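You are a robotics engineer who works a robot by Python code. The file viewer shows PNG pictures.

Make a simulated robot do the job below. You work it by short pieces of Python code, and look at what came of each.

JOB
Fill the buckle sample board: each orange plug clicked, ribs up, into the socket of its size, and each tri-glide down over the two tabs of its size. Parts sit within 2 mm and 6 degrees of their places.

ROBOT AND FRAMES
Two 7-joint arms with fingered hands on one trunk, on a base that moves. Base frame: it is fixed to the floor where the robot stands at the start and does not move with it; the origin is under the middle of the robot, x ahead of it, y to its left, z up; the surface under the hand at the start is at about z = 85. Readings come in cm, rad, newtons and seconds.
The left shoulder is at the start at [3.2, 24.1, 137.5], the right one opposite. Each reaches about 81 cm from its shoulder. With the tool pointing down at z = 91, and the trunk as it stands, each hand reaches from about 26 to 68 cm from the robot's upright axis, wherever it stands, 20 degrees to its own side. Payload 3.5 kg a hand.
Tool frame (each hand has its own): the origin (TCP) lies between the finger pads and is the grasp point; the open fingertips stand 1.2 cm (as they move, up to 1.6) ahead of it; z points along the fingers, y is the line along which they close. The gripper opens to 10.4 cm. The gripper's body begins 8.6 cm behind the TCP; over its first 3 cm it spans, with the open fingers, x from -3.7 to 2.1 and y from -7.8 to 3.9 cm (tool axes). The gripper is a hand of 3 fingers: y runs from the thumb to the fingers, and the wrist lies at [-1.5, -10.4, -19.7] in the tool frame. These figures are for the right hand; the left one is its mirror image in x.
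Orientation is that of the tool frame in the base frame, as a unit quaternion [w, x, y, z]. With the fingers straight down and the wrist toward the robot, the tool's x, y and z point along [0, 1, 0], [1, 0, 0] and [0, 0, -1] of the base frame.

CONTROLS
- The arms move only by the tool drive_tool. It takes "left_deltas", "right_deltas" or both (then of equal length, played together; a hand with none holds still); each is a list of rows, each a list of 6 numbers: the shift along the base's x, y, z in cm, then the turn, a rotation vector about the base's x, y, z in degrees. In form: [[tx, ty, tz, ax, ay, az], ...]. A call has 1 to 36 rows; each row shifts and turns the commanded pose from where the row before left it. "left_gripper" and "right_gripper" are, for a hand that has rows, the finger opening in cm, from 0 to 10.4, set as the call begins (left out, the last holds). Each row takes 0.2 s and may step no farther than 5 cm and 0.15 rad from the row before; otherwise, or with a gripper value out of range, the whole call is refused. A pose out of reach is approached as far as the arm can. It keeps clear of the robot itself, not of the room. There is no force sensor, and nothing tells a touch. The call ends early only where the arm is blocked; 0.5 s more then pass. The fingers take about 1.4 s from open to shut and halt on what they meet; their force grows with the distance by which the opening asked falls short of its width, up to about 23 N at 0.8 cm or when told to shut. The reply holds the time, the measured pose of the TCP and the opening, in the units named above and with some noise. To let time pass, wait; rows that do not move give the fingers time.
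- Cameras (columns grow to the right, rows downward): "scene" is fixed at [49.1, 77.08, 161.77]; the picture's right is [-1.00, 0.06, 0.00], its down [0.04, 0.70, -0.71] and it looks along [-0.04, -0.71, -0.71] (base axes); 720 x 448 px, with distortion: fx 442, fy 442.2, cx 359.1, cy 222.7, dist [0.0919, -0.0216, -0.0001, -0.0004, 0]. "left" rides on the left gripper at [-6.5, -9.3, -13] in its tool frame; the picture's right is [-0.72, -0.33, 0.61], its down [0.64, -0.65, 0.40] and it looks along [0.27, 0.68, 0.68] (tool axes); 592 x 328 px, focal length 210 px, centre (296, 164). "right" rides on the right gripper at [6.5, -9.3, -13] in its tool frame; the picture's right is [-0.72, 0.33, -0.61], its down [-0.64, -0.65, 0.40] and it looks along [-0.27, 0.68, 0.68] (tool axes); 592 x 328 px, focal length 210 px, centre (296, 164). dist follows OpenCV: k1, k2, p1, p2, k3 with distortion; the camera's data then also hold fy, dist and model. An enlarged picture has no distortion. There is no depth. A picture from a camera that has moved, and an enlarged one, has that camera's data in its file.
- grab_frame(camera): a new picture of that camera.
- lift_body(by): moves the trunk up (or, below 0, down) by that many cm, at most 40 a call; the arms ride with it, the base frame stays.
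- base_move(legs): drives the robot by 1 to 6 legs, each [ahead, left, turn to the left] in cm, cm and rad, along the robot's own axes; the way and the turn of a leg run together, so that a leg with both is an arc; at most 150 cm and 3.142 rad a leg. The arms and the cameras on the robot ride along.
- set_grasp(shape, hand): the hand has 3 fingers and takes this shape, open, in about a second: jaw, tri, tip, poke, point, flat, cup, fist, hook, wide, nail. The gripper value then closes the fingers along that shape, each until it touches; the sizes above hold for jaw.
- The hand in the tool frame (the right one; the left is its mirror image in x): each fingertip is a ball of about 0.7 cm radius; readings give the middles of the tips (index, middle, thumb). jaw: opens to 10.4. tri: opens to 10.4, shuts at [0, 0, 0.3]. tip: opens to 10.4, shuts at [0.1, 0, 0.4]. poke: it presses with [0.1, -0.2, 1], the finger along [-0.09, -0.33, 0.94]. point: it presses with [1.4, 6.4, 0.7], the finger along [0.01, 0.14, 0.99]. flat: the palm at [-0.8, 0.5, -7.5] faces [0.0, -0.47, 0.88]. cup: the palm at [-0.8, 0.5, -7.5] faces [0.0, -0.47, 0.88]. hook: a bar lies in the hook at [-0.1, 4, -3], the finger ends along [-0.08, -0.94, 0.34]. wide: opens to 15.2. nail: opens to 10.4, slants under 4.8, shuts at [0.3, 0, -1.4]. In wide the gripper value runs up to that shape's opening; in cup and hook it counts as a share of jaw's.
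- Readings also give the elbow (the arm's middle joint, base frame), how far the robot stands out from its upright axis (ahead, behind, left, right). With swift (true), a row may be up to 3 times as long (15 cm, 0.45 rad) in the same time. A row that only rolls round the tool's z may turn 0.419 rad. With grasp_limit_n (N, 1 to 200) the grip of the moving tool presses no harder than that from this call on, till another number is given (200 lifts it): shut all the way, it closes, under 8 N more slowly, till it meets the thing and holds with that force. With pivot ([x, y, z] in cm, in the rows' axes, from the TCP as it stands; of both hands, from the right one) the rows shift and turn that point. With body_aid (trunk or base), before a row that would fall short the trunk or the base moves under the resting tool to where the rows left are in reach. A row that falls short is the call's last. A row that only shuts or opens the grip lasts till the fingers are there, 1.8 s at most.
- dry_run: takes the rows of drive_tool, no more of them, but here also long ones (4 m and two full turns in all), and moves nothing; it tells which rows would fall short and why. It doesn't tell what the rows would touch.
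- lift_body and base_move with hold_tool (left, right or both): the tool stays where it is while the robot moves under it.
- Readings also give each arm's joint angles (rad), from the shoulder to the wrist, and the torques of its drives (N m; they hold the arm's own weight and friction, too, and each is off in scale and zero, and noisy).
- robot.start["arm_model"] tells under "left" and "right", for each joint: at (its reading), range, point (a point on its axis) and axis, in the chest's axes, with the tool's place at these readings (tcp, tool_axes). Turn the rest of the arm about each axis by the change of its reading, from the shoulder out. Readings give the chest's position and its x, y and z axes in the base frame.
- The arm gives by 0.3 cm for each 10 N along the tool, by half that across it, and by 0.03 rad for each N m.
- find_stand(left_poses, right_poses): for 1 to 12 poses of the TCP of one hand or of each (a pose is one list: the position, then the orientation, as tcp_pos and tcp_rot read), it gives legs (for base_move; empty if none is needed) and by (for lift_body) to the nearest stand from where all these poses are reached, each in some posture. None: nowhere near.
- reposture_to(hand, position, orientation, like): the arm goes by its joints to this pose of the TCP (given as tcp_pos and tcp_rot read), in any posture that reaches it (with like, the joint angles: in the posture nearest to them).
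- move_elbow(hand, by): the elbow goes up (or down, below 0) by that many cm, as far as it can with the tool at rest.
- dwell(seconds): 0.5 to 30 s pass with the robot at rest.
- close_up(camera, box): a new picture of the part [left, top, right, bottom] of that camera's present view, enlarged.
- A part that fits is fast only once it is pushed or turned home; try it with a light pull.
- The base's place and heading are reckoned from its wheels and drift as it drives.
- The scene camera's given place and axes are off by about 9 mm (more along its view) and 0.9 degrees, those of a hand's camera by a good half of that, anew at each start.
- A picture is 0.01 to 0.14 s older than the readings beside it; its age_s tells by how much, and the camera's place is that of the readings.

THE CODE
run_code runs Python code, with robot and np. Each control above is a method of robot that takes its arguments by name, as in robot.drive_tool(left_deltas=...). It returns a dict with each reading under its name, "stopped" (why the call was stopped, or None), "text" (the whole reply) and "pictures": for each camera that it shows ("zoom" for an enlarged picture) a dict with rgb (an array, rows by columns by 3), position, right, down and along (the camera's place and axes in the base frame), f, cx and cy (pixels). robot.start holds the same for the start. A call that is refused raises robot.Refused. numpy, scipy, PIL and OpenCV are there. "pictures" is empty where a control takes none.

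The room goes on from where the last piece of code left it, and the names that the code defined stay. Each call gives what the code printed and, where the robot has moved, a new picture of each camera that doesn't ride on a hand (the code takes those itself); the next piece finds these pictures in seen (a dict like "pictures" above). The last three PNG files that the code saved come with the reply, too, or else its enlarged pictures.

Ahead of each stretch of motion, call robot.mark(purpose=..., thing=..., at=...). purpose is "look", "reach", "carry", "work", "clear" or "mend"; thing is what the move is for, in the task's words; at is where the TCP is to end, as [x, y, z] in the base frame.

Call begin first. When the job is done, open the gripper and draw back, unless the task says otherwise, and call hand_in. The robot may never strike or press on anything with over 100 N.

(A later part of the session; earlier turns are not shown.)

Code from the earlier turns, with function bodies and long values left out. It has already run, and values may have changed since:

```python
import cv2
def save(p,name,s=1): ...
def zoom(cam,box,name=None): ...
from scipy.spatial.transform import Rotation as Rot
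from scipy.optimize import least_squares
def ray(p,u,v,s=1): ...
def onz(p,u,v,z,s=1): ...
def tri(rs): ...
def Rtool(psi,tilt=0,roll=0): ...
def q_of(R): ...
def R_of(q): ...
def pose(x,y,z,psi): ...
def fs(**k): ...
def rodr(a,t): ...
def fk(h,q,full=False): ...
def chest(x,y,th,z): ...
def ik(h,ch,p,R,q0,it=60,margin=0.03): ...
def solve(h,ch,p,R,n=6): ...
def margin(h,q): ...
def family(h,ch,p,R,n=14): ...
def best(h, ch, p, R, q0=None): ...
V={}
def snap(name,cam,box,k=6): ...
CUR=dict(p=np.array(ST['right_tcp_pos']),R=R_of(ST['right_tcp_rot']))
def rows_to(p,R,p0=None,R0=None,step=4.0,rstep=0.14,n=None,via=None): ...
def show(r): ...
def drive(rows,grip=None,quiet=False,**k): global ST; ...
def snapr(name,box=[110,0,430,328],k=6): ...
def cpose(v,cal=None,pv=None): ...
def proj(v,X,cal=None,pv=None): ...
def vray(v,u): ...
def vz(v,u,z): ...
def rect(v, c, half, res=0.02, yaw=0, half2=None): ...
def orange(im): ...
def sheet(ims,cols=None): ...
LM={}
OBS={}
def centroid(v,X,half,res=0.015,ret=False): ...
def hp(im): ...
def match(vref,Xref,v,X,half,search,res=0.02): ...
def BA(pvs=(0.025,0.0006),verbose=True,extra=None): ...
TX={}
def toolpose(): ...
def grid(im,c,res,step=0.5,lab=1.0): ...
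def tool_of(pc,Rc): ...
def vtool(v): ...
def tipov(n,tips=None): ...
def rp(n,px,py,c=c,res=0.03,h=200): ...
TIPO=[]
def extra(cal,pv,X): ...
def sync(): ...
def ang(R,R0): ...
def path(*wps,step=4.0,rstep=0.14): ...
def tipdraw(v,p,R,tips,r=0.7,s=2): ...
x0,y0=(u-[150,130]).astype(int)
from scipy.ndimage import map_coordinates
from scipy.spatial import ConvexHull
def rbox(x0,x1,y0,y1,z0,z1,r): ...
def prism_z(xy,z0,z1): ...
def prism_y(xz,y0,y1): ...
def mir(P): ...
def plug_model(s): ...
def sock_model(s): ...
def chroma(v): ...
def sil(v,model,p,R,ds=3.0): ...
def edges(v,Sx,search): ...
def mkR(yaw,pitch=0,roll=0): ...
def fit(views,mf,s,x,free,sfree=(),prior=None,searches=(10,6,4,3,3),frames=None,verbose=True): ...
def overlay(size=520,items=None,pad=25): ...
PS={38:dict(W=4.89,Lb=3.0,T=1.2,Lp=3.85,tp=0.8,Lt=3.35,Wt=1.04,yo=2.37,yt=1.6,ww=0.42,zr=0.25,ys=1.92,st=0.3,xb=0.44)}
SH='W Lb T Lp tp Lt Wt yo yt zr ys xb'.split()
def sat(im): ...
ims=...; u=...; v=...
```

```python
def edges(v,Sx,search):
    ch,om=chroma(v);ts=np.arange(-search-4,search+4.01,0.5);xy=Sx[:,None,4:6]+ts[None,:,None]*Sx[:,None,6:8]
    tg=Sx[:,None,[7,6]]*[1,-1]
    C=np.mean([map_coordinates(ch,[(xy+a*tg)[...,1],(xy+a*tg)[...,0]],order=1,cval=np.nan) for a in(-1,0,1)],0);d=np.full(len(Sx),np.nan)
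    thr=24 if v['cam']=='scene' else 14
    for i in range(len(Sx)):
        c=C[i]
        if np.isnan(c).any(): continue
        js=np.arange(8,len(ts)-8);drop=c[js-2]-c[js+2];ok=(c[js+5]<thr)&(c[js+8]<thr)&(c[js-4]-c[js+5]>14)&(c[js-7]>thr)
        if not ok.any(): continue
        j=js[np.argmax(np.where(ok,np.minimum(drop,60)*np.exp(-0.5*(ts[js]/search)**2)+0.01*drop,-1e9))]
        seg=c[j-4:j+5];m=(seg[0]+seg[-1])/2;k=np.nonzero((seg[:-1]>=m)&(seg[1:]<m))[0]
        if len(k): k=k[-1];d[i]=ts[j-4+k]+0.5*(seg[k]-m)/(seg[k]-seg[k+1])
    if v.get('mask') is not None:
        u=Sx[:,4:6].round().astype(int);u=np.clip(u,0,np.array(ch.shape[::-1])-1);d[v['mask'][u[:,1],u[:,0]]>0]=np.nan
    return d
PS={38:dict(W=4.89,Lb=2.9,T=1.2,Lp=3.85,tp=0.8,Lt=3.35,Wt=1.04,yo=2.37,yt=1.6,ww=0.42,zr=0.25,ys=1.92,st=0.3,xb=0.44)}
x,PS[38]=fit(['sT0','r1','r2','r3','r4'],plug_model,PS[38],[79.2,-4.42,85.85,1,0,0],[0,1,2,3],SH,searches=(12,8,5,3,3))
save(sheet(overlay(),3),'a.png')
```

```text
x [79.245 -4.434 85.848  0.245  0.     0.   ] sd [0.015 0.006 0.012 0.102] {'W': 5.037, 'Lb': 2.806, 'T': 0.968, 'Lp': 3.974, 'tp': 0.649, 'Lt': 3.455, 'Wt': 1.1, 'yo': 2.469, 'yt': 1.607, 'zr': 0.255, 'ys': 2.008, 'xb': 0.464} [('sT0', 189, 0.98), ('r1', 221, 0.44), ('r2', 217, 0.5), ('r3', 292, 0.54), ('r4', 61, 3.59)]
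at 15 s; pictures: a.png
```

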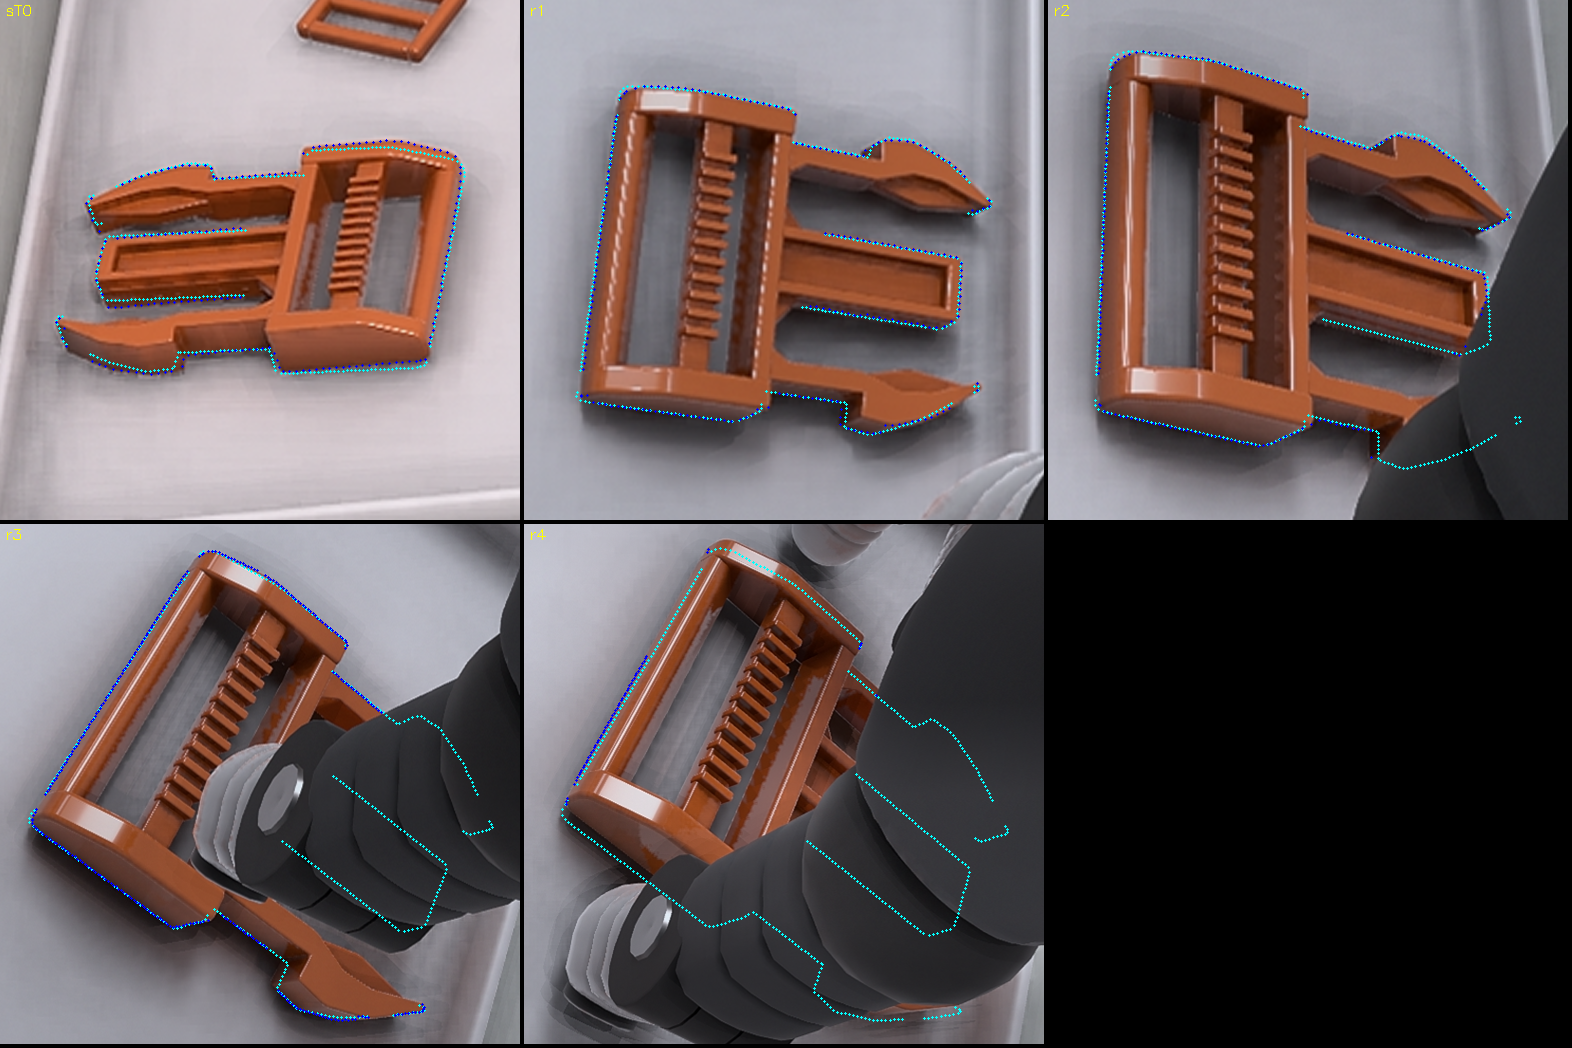

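```python
for X,h in [([78.0,-11.0,85.6],0.5),([75.3,-9.6,85.8],0.4),([70.8,-1.6,85.9],0.7),([77,-4.5,85.9],0.9)]:
    print(X,[(n,)+tuple(np.round(a-(X if i==0 else 0),3) if a is not None else None for i,a in enumerate(match(V['r3'],np.array(X),V[n],np.array(X),h,0.35,0.01))) for n in ['r2','r4','r5']])
def fkw(st):
    p,R=fk('right',st['right_joint angles']);Rc=Rot.from_matrix(np.array(st['chest axes']).T).as_matrix();return Rc@p+np.array([9.38,-5.395,121.61]),Rc@R
for n in ['r2','r3','r4','r5']:
    p,R=vtool(V[n]);p2,R2=fkw(V[n]['st']);print(n,p,p2-p,ang(R2,R),np.array(V[n]['st']['right_tcp_pos'])-p)
save(sheet([grid(rect(V[n],[75,-6,85.6],7,0.025),[75,-6,85.6],0.025) for n in ['r3','r4','r5']]),'a.png')
```

```text
[78.0, -11.0, 85.6] [('r2', array([-0.06, -0.21,  0.  ]), np.float64(0.157)), ('r4', array([-0.06,  0.08,  0.  ]), np.float64(0.726)), ('r5', array([-0.16, -0.04,  0.  ]), np.float64(0.823))]
[75.3, -9.6, 85.8] [('r2', array([-0.12, -0.33,  0.  ]), np.float64(0.625)), ('r4', array([-0.26, -0.29,  0.  ]), np.float64(0.553)), ('r5', array([-0.22, -0.34,  0.  ]), np.float64(0.674))]
[70.8, -1.6, 85.9] [('r2', array([-0.07, -0.04,  0.  ]), np.float64(0.762)), ('r4', array([0.06, 0.18, 0.  ]), np.float64(0.4)), ('r5', array([0.3 , 0.07, 0.  ]), np.float64(0.33))]
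[77, -4.5, 85.9] [('r2', array([ 0.03, -0.21,  0.  ]), np.float64(0.563)), ('r4', array([-0.05, -0.12,  0.  ]), np.float64(0.794)), ('r5', array([-0.13, -0.19,  0.  ]), np.float64(0.781))]
r2 [ 70.99 -10.99  97.84] [-0.09 -0.07  0.14] [-0.05  0.01  0.04] [-0.08  0.    0.18]
r3 [77.47 -3.87 91.25] [-0.23 -0.07  0.22] [0.01 0.07 0.04] [-0.19  0.12  0.1 ]
r4 [77.97 -4.41 86.74] [-0.15 -0.12  0.15] [0.03 0.07 0.05] [-0.17 -0.07  0.08]
r5 [77.88 -4.61 86.53] [-0.13 -0.02  0.15] [0.04 0.03 0.1 ] [-0.06  0.13  0.22]
at 15 s; pictures: a.png
```

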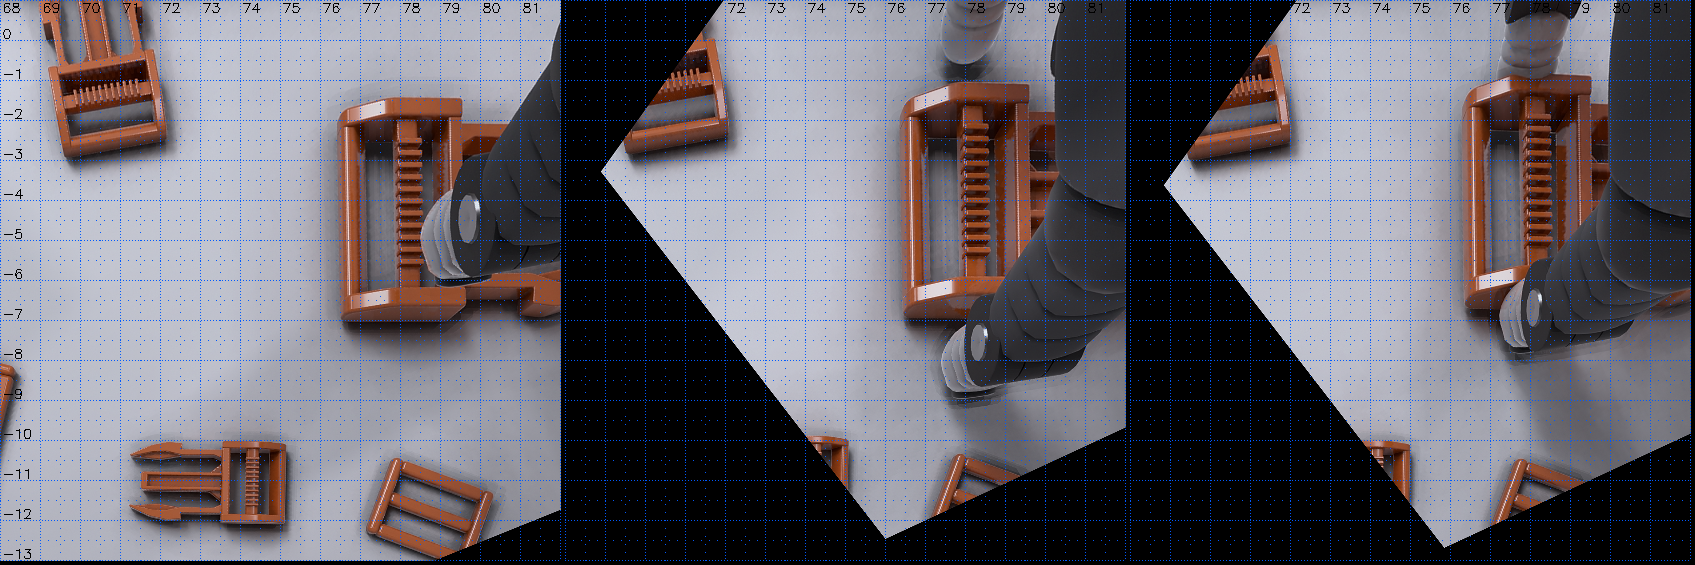

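```python
sX=BA(pvs=(0.06,0.001),extra=extra)
SS={38:dict(W=5.0,T=1.2,L=1.65),32:dict(W=4.2,T=1.05,L=1.5),25:dict(W=3.35,T=0.9,L=1.3),20:dict(W=2.65,T=0.8,L=1.1),15:dict(W=2.0,T=0.7,L=0.95)}
SP={38:[50.4,13.7,88.25],32:[50.5,21.25,88.25],25:[50.6,28.7,88.25],20:[50.7,36.2,88.25],15:[50.8,43.7,88.25]};ims=[]
for k in SS:
    SP[k],SS[k]=fit(['sB0','r0','r1']+(['r2'] if k==38 else []),sock_model,SS[k],list(SP[k][:3])+[2.8,0,0],[0,1,2],['W','T'],searches=(10,6,4,3,3));ims+=overlay(300,pad=10)[:3]
save(sheet([ims[i*3+j] for j in range(3) for i in range(5)],5),'a.png')
```

```text
cost 6.4 n 69
right [ 0.46  0.62 -0.21] [-0.12 -0.15  0.42] +- [0.1  0.08 0.22] [0.12 0.18 0.11]
scene [-0.3   0.05 -0.41] [-0.45  0.43  0.01] +- [0.32 0.32 0.23] [0.15 0.17 0.2 ]
  sT0 3 rms px 0.2
  r1 16 rms px 0.1 [-0.02 -0.03 -0.03] [-0.01  0.02 -0.01]
  r2 7 rms px 0.1 [ 0.04  0.04 -0.  ] [ 0.   -0.   -0.04]
  sB0 10 rms px 0.1
  r0 6 rms px 0.2 [-0.03  0.01 -0.02] [-0.02  0.02  0.02]
  r3 4 rms px 0.2 [-0.   -0.02  0.06] [ 0.04 -0.01  0.02]
  sL0 3 rms px 0.1
x [50.415 13.675 88.18   2.8    0.     0.   ] sd [0.006 0.011 0.012] {'W': 5.024, 'T': 1.41} [('sB0', 65, 0.28), ('r0', 33, 0.06), ('r1', 97, 0.17), ('r2', 46, 0.31)]
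x [50.509 21.193 88.148  2.8    0.     0.   ] sd [0.007 0.011 0.013] {'W': 4.211, 'T': 1.307} [('sB0', 60, 0.29), ('r0', 83, 0.49), ('r1', 75, 0.21)]
x [50.732 28.71  88.161  2.8    0.     0.   ] sd [0.008 0.012 0.013] {'W': 3.3, 'T': 1.097} [('sB0', 52, 0.25), ('r0', 56, 0.36), ('r1', 52, 0.12)]
x [50.833 36.222 88.17   2.8    0.     0.   ] sd [0.008 0.013 0.014] {'W': 2.644, 'T': 0.95} [('sB0', 46, 0.17), ('r0', 39, 0.33), ('r1', 39, 0.04)]
x [50.982 43.738 88.179  2.8    0.     0.   ] sd [0.01  0.014 0.02 ] {'W': 1.992, 'T': 0.79} [('sB0', 40, 0.08), ('r0', 31, 0.09), ('r1', 14, 0.32)]
at 15 s; pictures: a.png
```

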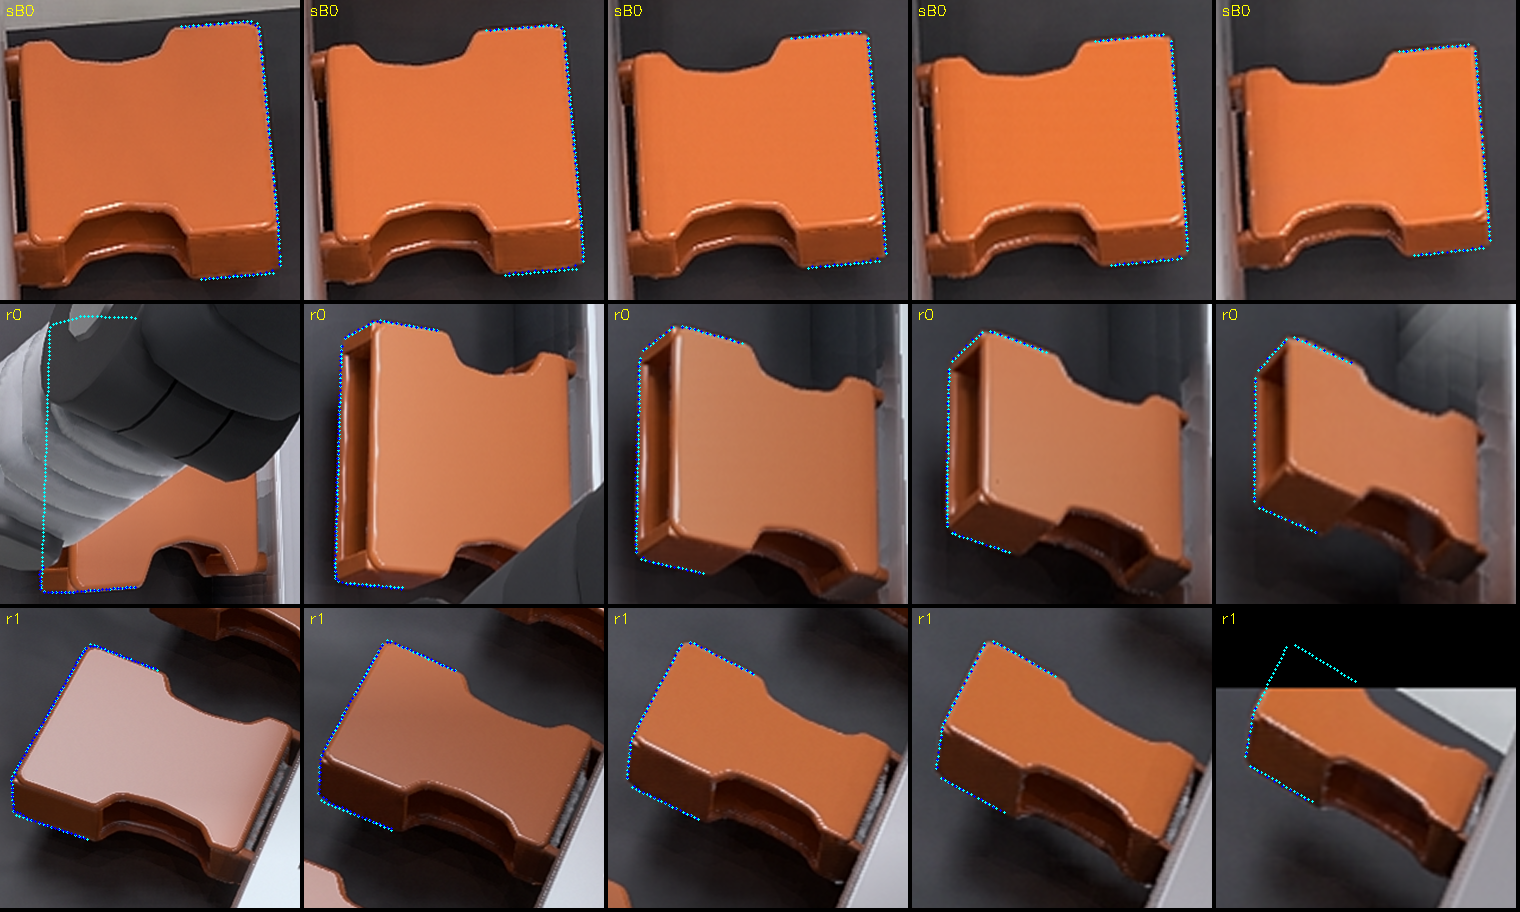

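```python
YAW=2.77;EX=mkR(YAW)[:,0];EY=mkR(YAW)[:,1]
def smooth(wps,step=3.0,rstep=0.13,ease=True,end=0.35):
    """rows along a rounded polyline; wps = [(p,R)...]; the turn is spread between the waypoints"""
    P=[CUR['p'].copy()]+[np.array(w[0],float) for w in wps];Rs=[CUR['R'].copy()]+[w[1] for w in wps]
    rv=[Rot.from_matrix(b@a.T).as_rotvec() for a,b in zip(Rs,Rs[1:])]
    L=np.array([max(np.linalg.norm(b-a)/(w[2] if len(w)>2 else step),np.linalg.norm(r)/rstep,1e-3) for a,b,r,w in zip(P,P[1:],rv,wps)]);cs=np.r_[0,np.cumsum(L)]
    n=int(np.ceil(cs[-1]));out=[];pp,pR=P[0],Rs[0]
    for t in np.linspace(0,cs[-1],n+1)[1:]:
        i=min(np.searchsorted(cs,t-1e-9)-1,len(L)-1);a=(t-cs[i])/L[i];p=P[i]+a*(P[i+1]-P[i]);R=Rot.from_rotvec(a*rv[i]).as_matrix()@Rs[i]
        out.append([float(x) for x in np.r_[p-pp,ang(R,pR)]]);pp,pR=p,R
    return out
def dry(rows):
    r=robot.dry_run(right_deltas=rows[:36]);print(len(rows),'rows:',r['text'].split('\n')[0][:600]);return 'every row is in reach' in r['text']
R9=Rtool(91+2.3)
rows=smooth([(CUR['p']+[0,0,1.6],CUR['R'],0.8),(CUR['p']+[-2,1,5.5],CUR['R'],2.5),([50,10,93],R9,4),([45,12.6,92],R9,2.5),([44.25,13.05,90.5],R9,1.5),([44.25,13.05,88.9],R9,1.0)])
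if dry(rows):
    robot.mark(purpose='carry',thing='38 mm plug',at=[44.25,13.05,88.9])
    drive(rows);print(toolpose()[0])
    v=snapr('r6',[0,0,430,328]);save(v,'a.png',0.5);v=snap('s3','scene',[290,205,420,290]);save(v,'b.png',1.5)
```

```text
17 rows: every row is in reach
t 18.7 stopped None tcp [43.78, 12.95, 89.08] cmd [44.25 13.05 88.9 ] rot err [ 0.24 -0.22 -0.44]
 open 4.19 tip [[0.08, 3.1, 0.45], [-0.9, -0.16, -5.83], [0.19, -2.76, 0.37]] q [-0.054, 0.644, -0.037, 2.468, 0.67, -1.44, 0.087] elbow [47.43, -22.45, 96.88] chest [9.39, -5.38, 121.58]
 tau [4.23, 5.49, 2.15, 3.85, -0.08, 0.55, 0.06]
[44.01 13.01 89.07]
at 19 s; pictures: scene, a.png, b.png
```

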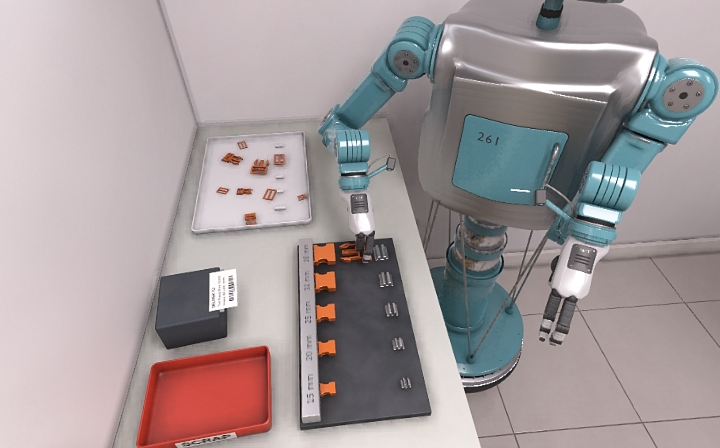

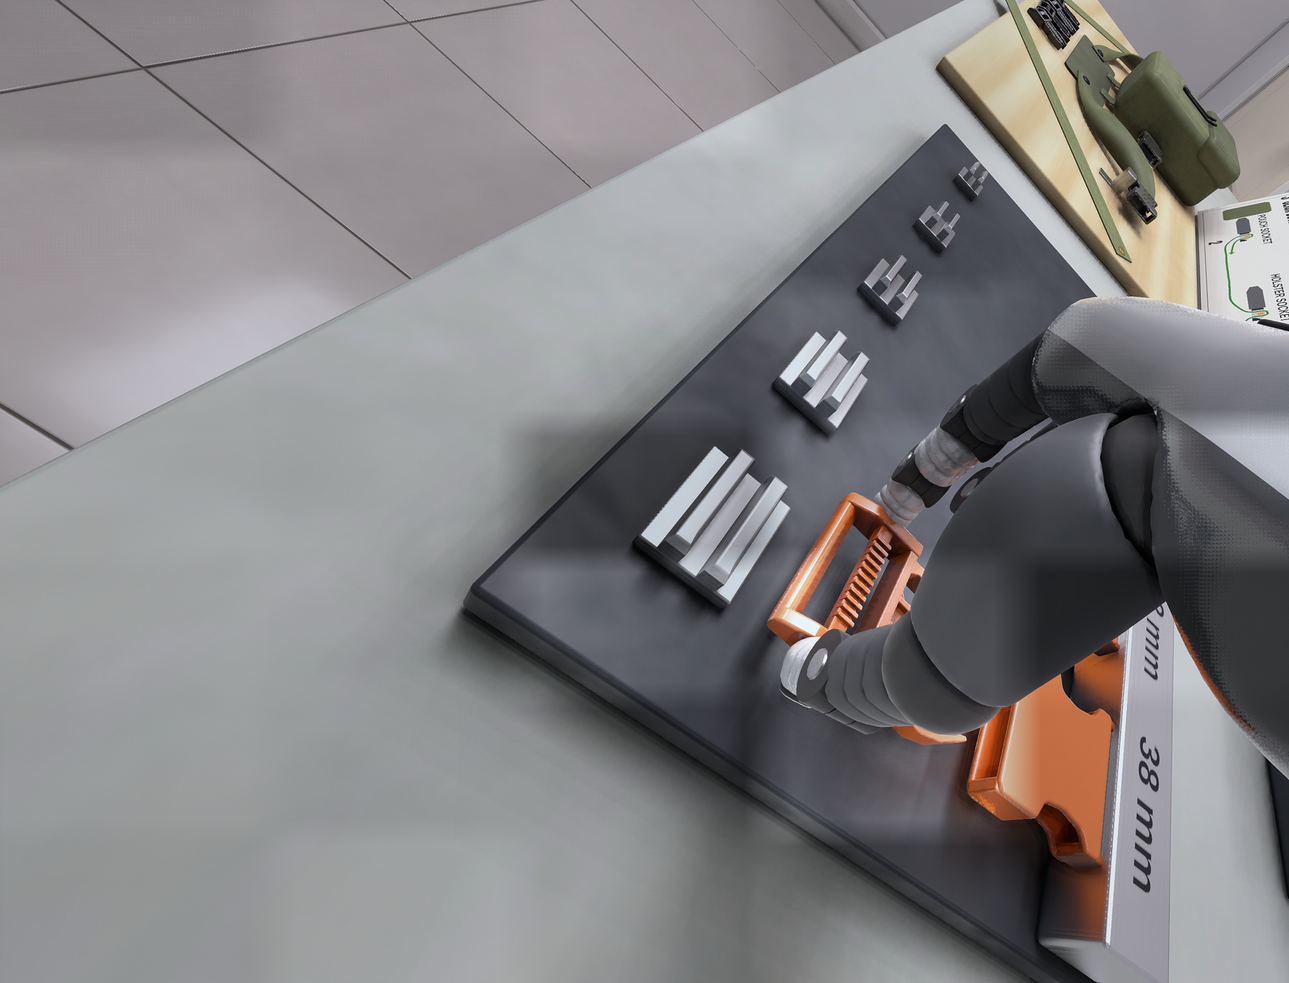

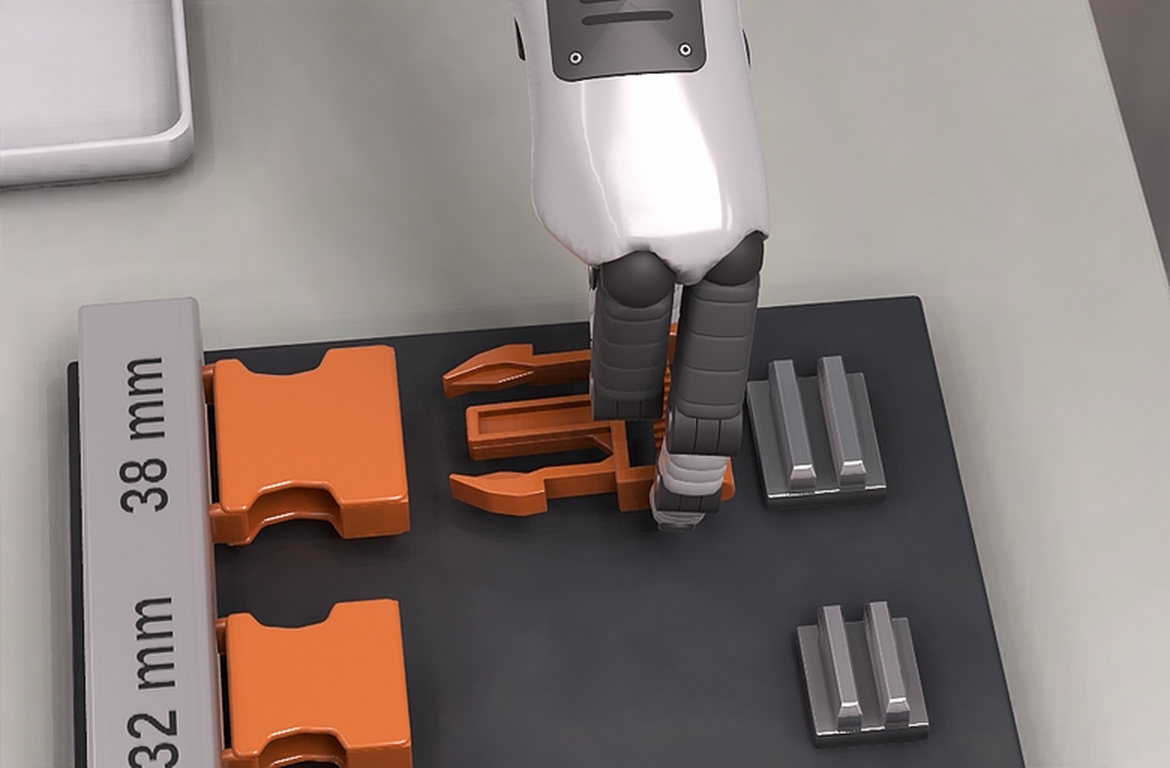

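```python
def crop(n,X,half,size=520):
    v=V[n];u=proj(v,X);k=size/(2*half)
    return cv2.warpAffine(v['rgb'],np.array([[k,0,size/2-k*u[0]],[0,k,size/2-k*u[1]]]),(size,size),flags=cv2.INTER_CUBIC)
for l in ['x38a','x38b','x32b']:
    ref,_=TX[l];Xr=vz(V[ref],OBS[ref,l][:2],LM[l][2]);Xn,q=match(V[ref],Xr,V['r6'],LM[l],1.0,0.6);print(l,q,Xn-LM[l] if Xn is not None else None)
    if q>0.7: OBS['r6',l]=np.r_[proj(V['r6'],Xn),1.5]
save(sheet([crop('r6',[40.0,13.2,86.7],190),crop('r0',[40.0,13.2,86.7],150),crop('sB0',[40.0,13.2,86.7],75),crop('r6',[39.3,28.2,86.7],90),crop('r0',[39.3,28.2,86.7],90),crop('r1',[40.0,13.2,86.7],160)],3),'a.png')
```

```text
x38a 0.9809504151344299 [-0.07 -0.03  0.  ]
x38b 0.9780833125114441 [-0.07 -0.04  0.  ]
x32b 0.9575572609901428 [-0.06 -0.01  0.  ]
at 19 s; pictures: a.png
```

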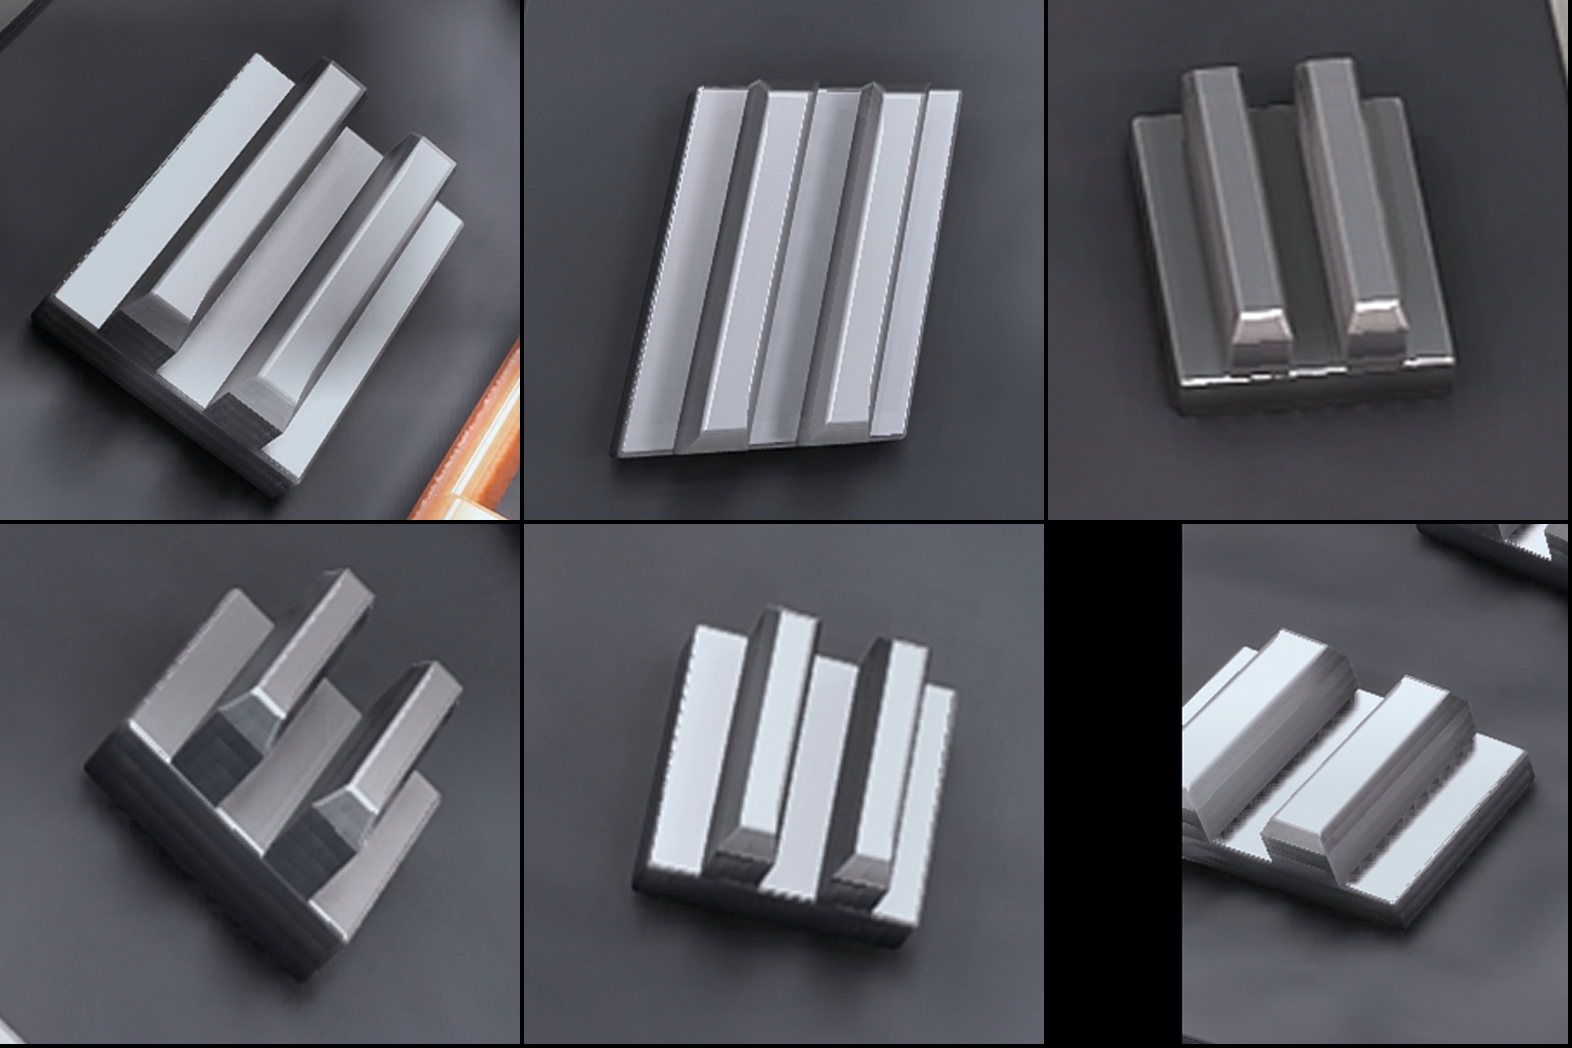

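```python
def uncrop(n,X,half,px,py,size=520):
    return proj(V[n],X)+(np.array([px,py])-size/2)*2*half/size
X0=[40.0,13.2,86.7]
cl={'r6':(190,0,[(55,293),(256,53),(463,221),(297,483),(155,292),(190,320),(364,89),(330,63),(261,376),(295,403),(455,163),(421,137)]),
'r0':(150,524,[(619,455),(698,88),(961,91),(905,437),(703,431),(747,429),(809,93),(767,91),(829,424),(868,421),(921,95),(882,93)]),
'sB0':(75,1048,[(1402,98),(1452,360),(1179,381),(1132,116),(1353,59),(1310,62),(1355,304),(1398,301),(1238,67),(1196,70),(1239,314),(1281,311)])}
for i in range(12):
    X,e=tri([vray(V[n],uncrop(n,X0,h,P[i][0]-o,P[i][1])) for n,(h,o,P) in cl.items()]);print(i,X,mkR(YAW).T@(X-[40,13.2,86.5]),np.round(e,3))
```

```text
0 [38.76 11.24 87.04] [-1.33 -1.9   0.54] [0.04 0.01 0.04]
1 [38.59 14.95 87.01] [-1.33  1.82  0.51] [0.06 0.02 0.07]
2 [41.49 15.11 87.03] [1.58 1.83 0.53] [0.07 0.01 0.08]
3 [41.68 11.34 87.01] [ 1.59 -1.94  0.51] [0.06 0.02 0.07]
4 [39.37 11.42 87.91] [-0.71 -1.74  1.41] [0.03 0.02 0.01]
5 [39.81 11.44 87.9 ] [-0.28 -1.75  1.4 ] [0.06 0.02 0.05]
6 [39.64 14.86 87.88] [-0.28  1.68  1.38] [0.05 0.03 0.08]
7 [39.19 14.84 87.87] [-0.73  1.68  1.37] [0.05 0.04 0.07]
8 [40.62 11.47 87.9 ] [ 0.54 -1.76  1.4 ] [0.04 0.03 0.02]
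9 [41.04 11.49 87.89] [ 0.96 -1.76  1.39] [0.05 0.03 0.05]
10 [40.87 14.93 87.89] [0.95 1.69 1.39] [0.05 0.03 0.08]
11 [40.43 14.91 87.87] [0.51 1.69 1.37] [0.06 0.03 0.08]
at 19 s; pictures: none, as the robot has not moved
```

```python
def tab_parts(s):
    w,l,d,a,b,h=[s[k] for k in 'w l d a b h'.split()];c=0.12;hs=h-0.28
    ped=np.array([[-w/2,-l/2,0],[-w/2,l/2,0],[w/2,l/2,0],[w/2,-l/2,0]]);segs=[(ped[i],ped[(i+1)%4]) for i in range(4)];hulls=[]
    for sg in(-1,1):
        top=np.array([[sg*d+i*a/2,j*b/2,h] for i,j in[(-1,-1),(-1,1),(1,1),(1,-1)]]);segs+=[(top[i],top[(i+1)%4]) for i in range(4)]
        hulls.append(np.vstack([top]+[[[sg*d+i*(a/2+c),j*(b/2+c),z] for i in(-1,1) for j in(-1,1) for z in(-0.01,hs)]]))
    return np.array(segs),hulls
def blocked(X,o,hull):
    eq=ConvexHull(hull).equations;d=o-X;d/=np.linalg.norm(d,axis=1)[:,None];den=d@eq[:,:3].T;num=-(X@eq[:,:3].T+eq[:,3]-0.02);t=num/np.where(np.abs(den)<1e-9,1e-9,den)
    lo=np.where(den<0,t,-1e9).max(1);hi=np.where(den>0,t,1e9).min(1);return hi>np.maximum(lo,0.12)
def tab_meas(v,s,p,se):
    segs,hulls=tab_parts(s);R=mkR(YAW);o=R.T@(cpose(v)[0]-p)
    if 'lg' not in v: v['lg']=cv2.GaussianBlur(cv2.cvtColor(v['rgb'],cv2.COLOR_RGB2GRAY).astype(np.float32),(0,0),0.6)
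    ch,_=chroma(v);out=[];ts=np.arange(-se-1,se+1.01,0.5)
    for k,(A,B) in enumerate(segs):
        a,b=proj(v,np.array([A,B])@R.T+p);L=np.linalg.norm(b-a);n=max(2,int(L/4));al=0.1+0.8*(np.arange(n)+.5)/n;X=A+np.outer(al,B-A)
        vis=~(blocked(X,o,hulls[0])|blocked(X,o,hulls[1]));e=(b-a)/L;nr=np.array([e[1],-e[0]])
        for t,u in zip(al[vis],proj(v,X[vis]@R.T+p) if vis.any() else []):
            xy=u+ts[:,None]*nr
            g=np.mean([map_coordinates(v['lg'],(xy+m*e).T[::-1],order=1,cval=np.nan) for m in(-1.5,0,1.5)],0)
            if np.isnan(g).any() or map_coordinates(ch,xy.T[::-1],order=1).max()>30: continue
            G=np.abs(g[2:]-g[:-2]);j=np.argmax((G*np.exp(-0.5*(ts[1:-1]/se)**2))[1:-1])+1
            if G[j]<6 or G[j]<max(G[j-1],G[j+1]): continue
            dd=ts[1+j]+0.25*(G[j-1]-G[j+1])/(G[j-1]-2*G[j]+G[j+1]-1e-9);out.append([k,t,*(u+dd*nr),*nr])
    return np.array(out).reshape(-1,6)
def tab_res(v,s,p,D,pv=None):
    segs,_=tab_parts(s);k=D[:,0].astype(int);X=segs[k,0]+(segs[k,1]-segs[k,0])*D[:,1:2]
    return ((proj(v,X@mkR(YAW).T+p,pv=pv)-D[:,2:4])*D[:,4:6]).sum(1)
def rob(e,c): return np.sign(e)*c*np.sqrt(np.log1p((e/c)**2))
def tab_fit(views,s,p,sfree='w l d a b h'.split(),searches=(6,4,3,2)):
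    s=dict(s);p=np.array(p,float);sh={n:np.zeros(2) for n in views};s0=dict(s)
    for se in searches:
        D={n:tab_meas(V[n],s,p,se) for n in views}
        def f(a):
            ss=dict(s);ss.update(zip(sfree,a[3:]));return np.r_[rob(np.concatenate([tab_res(V[n],ss,a[:3],D[n]) for n in views]),max(.8,se/4)),[(ss[k]-s0[k])/0.05 for k in sfree]]
        a=least_squares(f,np.r_[p,[s[k] for k in sfree]]).x;p=a[:3];s.update(zip(sfree,a[3:]))
    print(np.round(p,3),{k:round(float(x),3) for k,x in s.items()},[(n,len(D[n]),round(float(np.median(np.abs(tab_res(V[n],s,p,D[n])))),2)) for n in views if len(D[n])])
    return p,s,D
def tab_draw(n,s,p,size=300):
    v=V[n];segs,_=tab_parts(s);U=proj(v,segs@mkR(YAW).T+p);Q=U.reshape(-1,2);c=(Q.min(0)+Q.max(0))/2;k=size/((Q.max(0)-Q.min(0)).max()*1.25)
    im=cv2.warpAffine(v['rgb'],np.array([[k,0,size/2-k*c[0]],[0,k,size/2-k*c[1]]]),(size,size),flags=cv2.INTER_CUBIC)
    for a,b in U:
        for t in np.linspace(0,1,max(2,int(np.linalg.norm(b-a)*k/7))): cv2.circle(im,tuple(((a+(b-a)*t-c)*k+size/2).round().astype(int)),1,(255,0,0),-1)
    return im
TS={38:dict(w=2.92,l=3.74,d=0.62,a=0.43,b=3.44,h=0.87),32:dict(w=2.63,l=3.14,d=0.56,a=0.36,b=2.85,h=0.84),25:dict(w=2.25,l=2.44,d=0.48,a=0.27,b=2.15,h=0.8),20:dict(w=1.95,l=1.94,d=0.41,a=0.2,b=1.65,h=0.77),15:dict(w=1.66,l=1.44,d=0.35,a=0.13,b=1.15,h=0.73)}
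TP={};ims=[];TD={}
for i,k in enumerate(TS):
    vs=['sB0','r0','r6']+(['r1'] if k in(38,32) else [])
    TP[k],TS[k],TD[k]=tab_fit(vs,TS[k],np.array([40.13,13.16,87.02])+EY*7.515*i);ims+=[tab_draw(n,TS[k],TP[k]) for n in vs[:3]]
save(sheet([ims[i*3+j] for j in range(3) for i in range(5)],5),'a.png')
```

```text
[40.13 13.19 86.94] {'w': 2.905, 'l': 3.826, 'd': 0.623, 'a': 0.44, 'b': 3.423, 'h': 0.892} [('sB0', 79, 0.51), ('r0', 266, 0.23), ('r6', 204, 0.15), ('r1', 148, 0.44)]
[39.77 20.7  86.95] {'w': 2.614, 'l': 3.088, 'd': 0.556, 'a': 0.379, 'b': 2.879, 'h': 0.897} [('sB0', 94, 0.59), ('r0', 176, 0.2), ('r6', 104, 0.38), ('r1', 130, 0.34)]
[39.43 28.18 87.02] {'w': 2.295, 'l': 2.444, 'd': 0.479, 'a': 0.346, 'b': 2.184, 'h': 0.866} [('sB0', 98, 0.68), ('r0', 131, 0.12), ('r6', 57, 0.82)]
[39.05 35.66 87.06] {'w': 1.969, 'l': 1.981, 'd': 0.419, 'a': 0.218, 'b': 1.686, 'h': 0.842} [('sB0', 84, 0.43), ('r0', 83, 0.21), ('r6', 37, 0.82)]
[38.72 43.15 87.06] {'w': 1.68, 'l': 1.472, 'd': 0.353, 'a': 0.138, 'b': 1.114, 'h': 0.747} [('sB0', 73, 0.07), ('r0', 51, 0.25), ('r6', 20, 0.3)]
at 19 s; pictures: a.png
```

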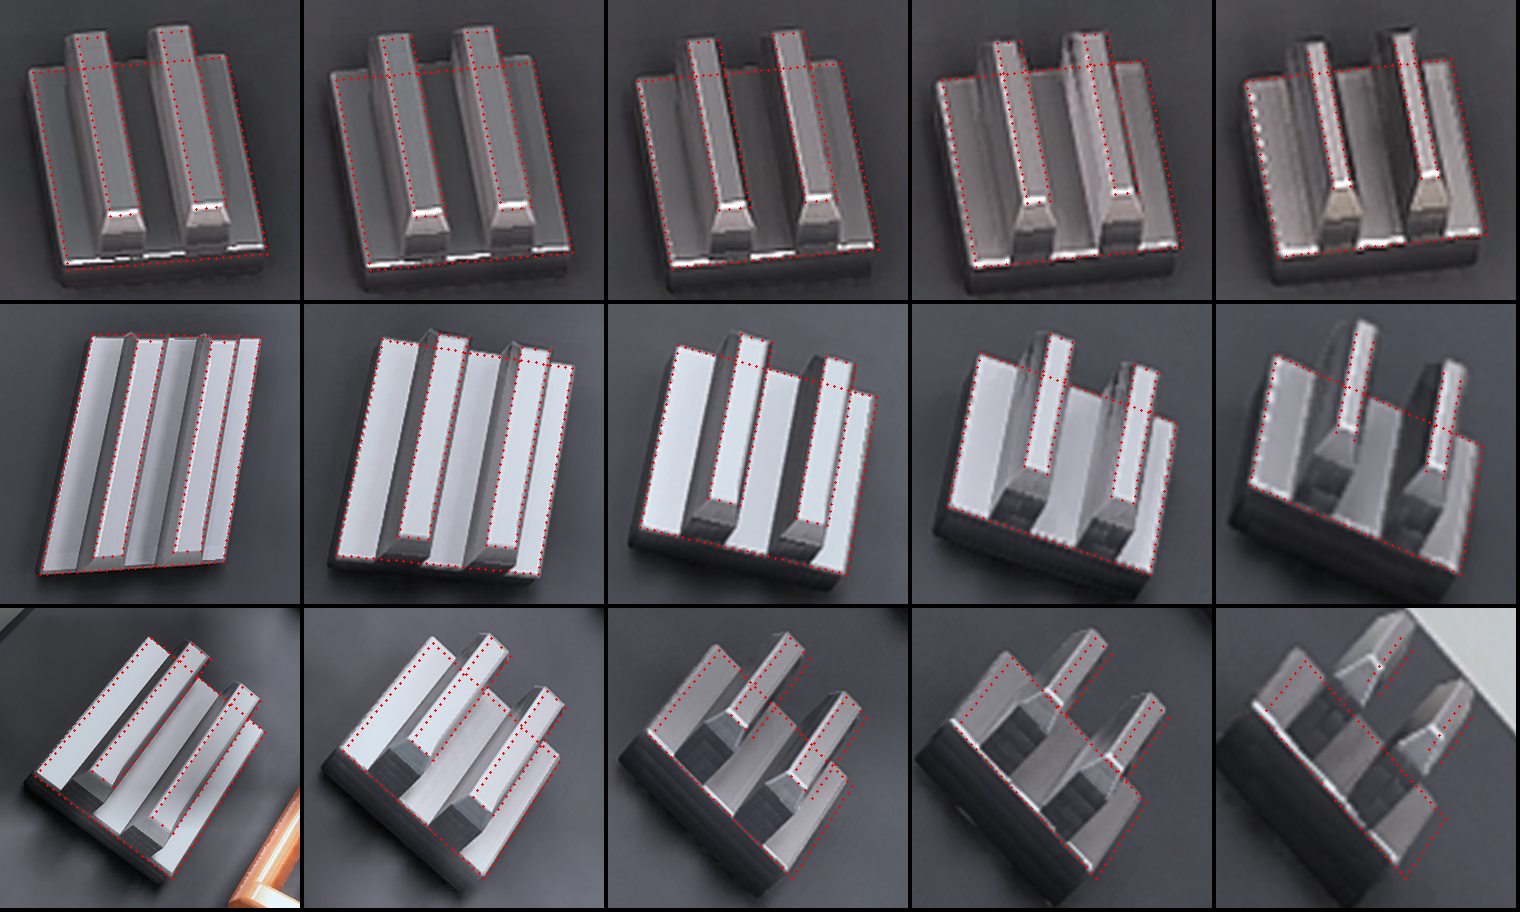

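```python
def shifted(v,sh):
    chroma(v)
    if 'lg' not in v: v['lg']=cv2.GaussianBlur(cv2.cvtColor(v['rgb'],cv2.COLOR_RGB2GRAY).astype(np.float32),(0,0),0.6)
    w=dict(v);w['cx']=v['cx']+sh[0];w['cy']=v['cy']+sh[1];return w
def tab_obs(n,k,rad=10,minfrac=0.5):
    v=V[n];s=TS[k];p=LM.get('t%d'%k,TP[k]);segs,hulls=tab_parts(s);R=mkR(YAW);w=shifted(v,[0,0]);o=R.T@(cpose(v)[0]-p)
    if ((p-cpose(v)[0])@cpose(v)[1][:,2])<3: return None
    al=np.linspace(.1,.9,12);X=(segs[:,None,0]+(segs[:,None,1]-segs[:,None,0])*al[None,:,None]);U=proj(v,X@R.T+p);e=U[:,-1]-U[:,0];e/=np.linalg.norm(e,axis=1)[:,None];N=np.repeat(e[:,[1,0]]*[1,-1],12,0)
    U=U.reshape(-1,2);X=X.reshape(-1,3);vis=~(blocked(X,o,hulls[0])|blocked(X,o,hulls[1]));U=U[vis];N=N[vis]
    H,W=v['lg'].shape
    if U.min()<3 or U[:,0].max()>W-3 or U[:,1].max()>H-3: return None
    g=np.arange(-rad,rad+.1,1.0);Sx=np.stack(np.meshgrid(g,g),-1).reshape(-1,2)
    xy=U[None]+Sx[:,None];G=np.abs(map_coordinates(v['lg'],np.moveaxis((xy+N)[...,::-1],-1,0),order=1,mode='nearest')-map_coordinates(v['lg'],np.moveaxis((xy-N)[...,::-1],-1,0),order=1,mode='nearest'))
    sc_=np.minimum(G,45).mean(1);sh=Sx[np.argmax(sc_)]
    for se in(2,1.5):
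        D=tab_meas(shifted(v,sh),s,p,se)
        if len(D)<15: return None
        sh=least_squares(lambda a:rob(tab_res(shifted(v,a),s,p,D),0.7),sh).x
    if np.median(np.abs(tab_res(shifted(v,sh),s,p,D)))>0.7 or sc_.max()<1.7*np.median(sc_): return None
    return proj(v,p)+sh,sh
def sock_obs(n,k):
    v=V[n];p=LM.get('s%d'%k,SP[k][:3]);sh=np.zeros(2);M=sock_model(SS[k]);R=mkR(YAW)
    if ((p-cpose(v)[0])@cpose(v)[1][:,2])<3: return None
    for se in(10,5,3):
        w=shifted(v,sh);Sx=sil(w,M,p,R);d=edges(w,Sx,se);ok=np.isfinite(d)
        if ok.sum()<max(12,0.3*len(d)): return None
        sh=sh+least_squares(lambda a:rob(Sx[ok,6:8]@a-d[ok],max(.7,se/4)),[0,0]).x
    if np.linalg.eigvalsh(Sx[ok,6:8].T@Sx[ok,6:8])[0]<4 or np.median(np.abs(d[ok]))>1.0: return None
    return proj(v,p)+sh,sh
def board_obs(n,tabs=None,socks=None,txt=True,rad=10,verbose=True):
    msg=[]
    for k in (TS if tabs is None else tabs):
        o=tab_obs(n,k,rad);OBS.pop((n,'t%d'%k),None)
        if o is not None: OBS[n,'t%d'%k]=np.r_[o[0],0.7];LM.setdefault('t%d'%k,TP[k].copy());msg.append(('t',k,np.round(o[1],1).tolist()))
    for k in (SS if socks is None else socks):
        o=sock_obs(n,k);OBS.pop((n,'s%d'%k),None)
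        if o is not None: OBS[n,'s%d'%k]=np.r_[o[0],0.8];LM.setdefault('s%d'%k,SP[k][:3].copy());msg.append(('s',k,np.round(o[1],1).tolist()))
    if txt:
        for l,(ref,h) in TX.items():
            if n==ref or ((LM[l]-cpose(V[n])[0])@cpose(V[n])[1][:,2])<3: continue
            u=proj(V[n],LM[l]);H,W=V[n]['rgb'].shape[:2]
            if not(20<u[0]<W-20 and 20<u[1]<H-20): continue
            Xr=vz(V[ref],OBS[ref,l][:2],LM[l][2]);Xn,q=match(V[ref],Xr,V[n],LM[l],h,0.5)
            if q>0.85: OBS[n,l]=np.r_[proj(V[n],Xn),1.0];msg.append((l,np.round(OBS[n,l][:2]-u,1).tolist()))
    if verbose: print(n,msg)
for i,k in enumerate(TS):
    s=TS[k];s['a']={38:.44,32:.37,25:.28,20:.21,15:.14}[k]
    TP[k],TS[k],_=tab_fit(['sB0','r0'],s,np.array([40.13,13.16,87.02])+EY*7.515*i,searches=(3,2,2))
for n in ['sB0','r0','r1','r2','r6']: board_obs(n)
def extra(cal,pv,X):
    r=[]
    for ls,sg in(([l for l in X if l[0]=='x'],0.01),([l for l in X if l[0]=='t'],0.02),([l for l in X if l[0]=='s'],0.02),(['gC','gD','gE'],0.04)):
        zs=np.array([X[l][2] for l in ls]);r+=list((zs-zs.mean())/sg)
    for n,Xt,u in TIPO: r+=list((proj(V[n],Xt,cal,{})-u)/8)
    return np.array(r)
sX=BA(pvs=(0.06,0.001),extra=extra)
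for l in LM:
    if l[0] in 'ts': print(l,LM[l],mkR(YAW).T@(LM[l]-LM['s38']))
```

```text
[40.13 13.15 86.95] {'w': 2.906, 'l': 3.766, 'd': 0.622, 'a': 0.413, 'b': 3.331, 'h': 0.826} [('sB0', 113, 0.63), ('r0', 329, 0.12)]
[39.8  20.66 86.88] {'w': 2.645, 'l': 3.009, 'd': 0.555, 'a': 0.432, 'b': 2.939, 'h': 0.97} [('sB0', 100, 0.23), ('r0', 189, 0.1)]
[39.44 28.17 86.92] {'w': 2.28, 'l': 2.345, 'd': 0.481, 'a': 0.291, 'b': 2.06, 'h': 0.837} [('sB0', 100, 0.13), ('r0', 124, 0.11)]
[39.06 35.66 87.04] {'w': 1.974, 'l': 1.973, 'd': 0.416, 'a': 0.209, 'b': 1.696, 'h': 0.857} [('sB0', 91, 0.61), ('r0', 85, 0.21)]
[38.72 43.15 87.05] {'w': 1.683, 'l': 1.473, 'd': 0.353, 'a': 0.139, 'b': 1.093, 'h': 0.748} [('sB0', 77, 0.08), ('r0', 58, 0.22)]
sB0 [('t', 38, [-1.9, -0.7]), ('t', 32, [-0.3, -0.3]), ('t', 25, [-0.6, -2.5]), ('t', 20, [-1.3, -0.0]), ('t', 15, [-0.4, -1.9]), ('s', 38, [-0.3, 0.0]), ('s', 32, [-0.4, -0.6]), ('s', 25, [-0.4, -0.3]), ('s', 20, [-0.2, -0.2]), ('s', 15, [-0.1, -0.0])]
r0 [('t', 38, [-0.0, -0.0]), ('t', 32, [-0.0, -0.2]), ('t', 25, [-0.0, -0.4]), ('t', 20, [-0.2, -0.2]), ('t', 15, [-0.1, -0.2]), ('s', 32, [-0.4, 0.2]), ('s', 25, [-0.5, -0.1]), ('s', 20, [-0.3, -0.3]), ('s', 15, [-0.1, -0.3]), ('x15a', [0.4, -0.1]), ('x15b', [0.4, -0.1]), ('x20a', [0.1, -0.1]), ('x20b', [-0.0, -0.1]), ('x25a', [-0.3, 0.1]), ('x25b', [-0.3, 0.2]), ('x38b', [-1.5, 1.0])]
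r1 [('t', 32, [-1.7, -3.0]), ('s', 38, [0.1, -0.3]), ('s', 32, [0.3, -0.5]), ('s', 25, [0.2, -0.2]), ('s', 20, [0.0, 0.0]), ('s', 15, [-0.2, 0.3]), ('x20a', [-0.1, 0.2]), ('x20b', [-0.0, 0.1]), ('x25a', [0.1, 0.0]), ('x25b', [0.1, -0.1]), ('x32a', [-0.1, -0.0]), ('x32b', [-0.0, -0.1]), ('x38a', [0.1, -0.2]), ('x38b', [0.2, -0.3]), ('l0', [0.2, -0.0]), ('l1', [0.2, -0.1]), ('l2', [0.0, -0.1])]
r2 [('s', 38, [-0.1, 0.1]), ('x38a', [-0.1, 0.1]), ('x38b', [-0.1, 0.0]), ('l0', [0.2, -0.1]), ('l1', [0.1, -0.1]), ('l2', [-0.0, -0.0])]
r6 [('t', 38, [-2.1, -5.4]), ('t', 32, [-1.1, -3.9]), ('t', 25, [1.0, -7.6]), ('t', 20, [-1.3, -4.4]), ('t', 15, [-1.1, -5.2]), ('x32b', [-2.0, -1.5]), ('x38a', [-2.5, -0.8]), ('x38b', [-3.0, -0.2])]
cost 19.0 n 119
right [ 0.52  0.65 -0.2 ] [-0.09 -0.29  0.37] +- [0.08 0.07 0.17] [0.07 0.09 0.09]
scene [-0.45  0.04 -0.52] [-0.42  0.53 -0.24] +- [0.23 0.23 0.17] [0.1  0.12 0.12]
  sT0 3 rms px 0.3
  r1 22 rms px 0.2 [-0.   -0.04 -0.04] [ 0.02  0.01 -0.02]
  r2 8 rms px 0.1 [ 0.04  0.04 -0.  ] [ 0.01 -0.   -0.05]
  sB0 20 rms px 0.4
  r0 16 rms px 0.2 [-0.04 -0.   -0.01] [-0.02  0.02  0.07]
  r3 4 rms px 0.2 [-0.01 -0.02  0.06] [ 0.04 -0.    0.02]
  sL0 3 rms px 0.0
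  r6 8 rms px 0.7 [ 0.02  0.02 -0.01] [-0.03 -0.01 -0.02]
t38 [40.1  13.1  87.06] [-10.28  -0.04  -1.12]
t32 [39.74 20.58 87.03] [-10.28   7.44  -1.15]
t25 [39.36 28.08 87.07] [-10.3   14.96  -1.11]
t20 [38.97 35.61 87.06] [-10.32  22.49  -1.12]
t15 [38.6  43.07 87.08] [-10.32  29.96  -1.1 ]
s38 [50.36 13.64 88.18] [0. 0. 0.]
s32 [50.45 21.16 88.18] [ 0.45  7.51 -0.  ]
s25 [50.66 28.69 88.17] [ 1.02 15.01 -0.01]
s20 [50.74 36.21 88.17] [ 1.47 22.52 -0.01]
s15 [50.88 43.73 88.17] [ 1.97 30.03 -0.01]
at 19 s; pictures: none, as the robot has not moved
```

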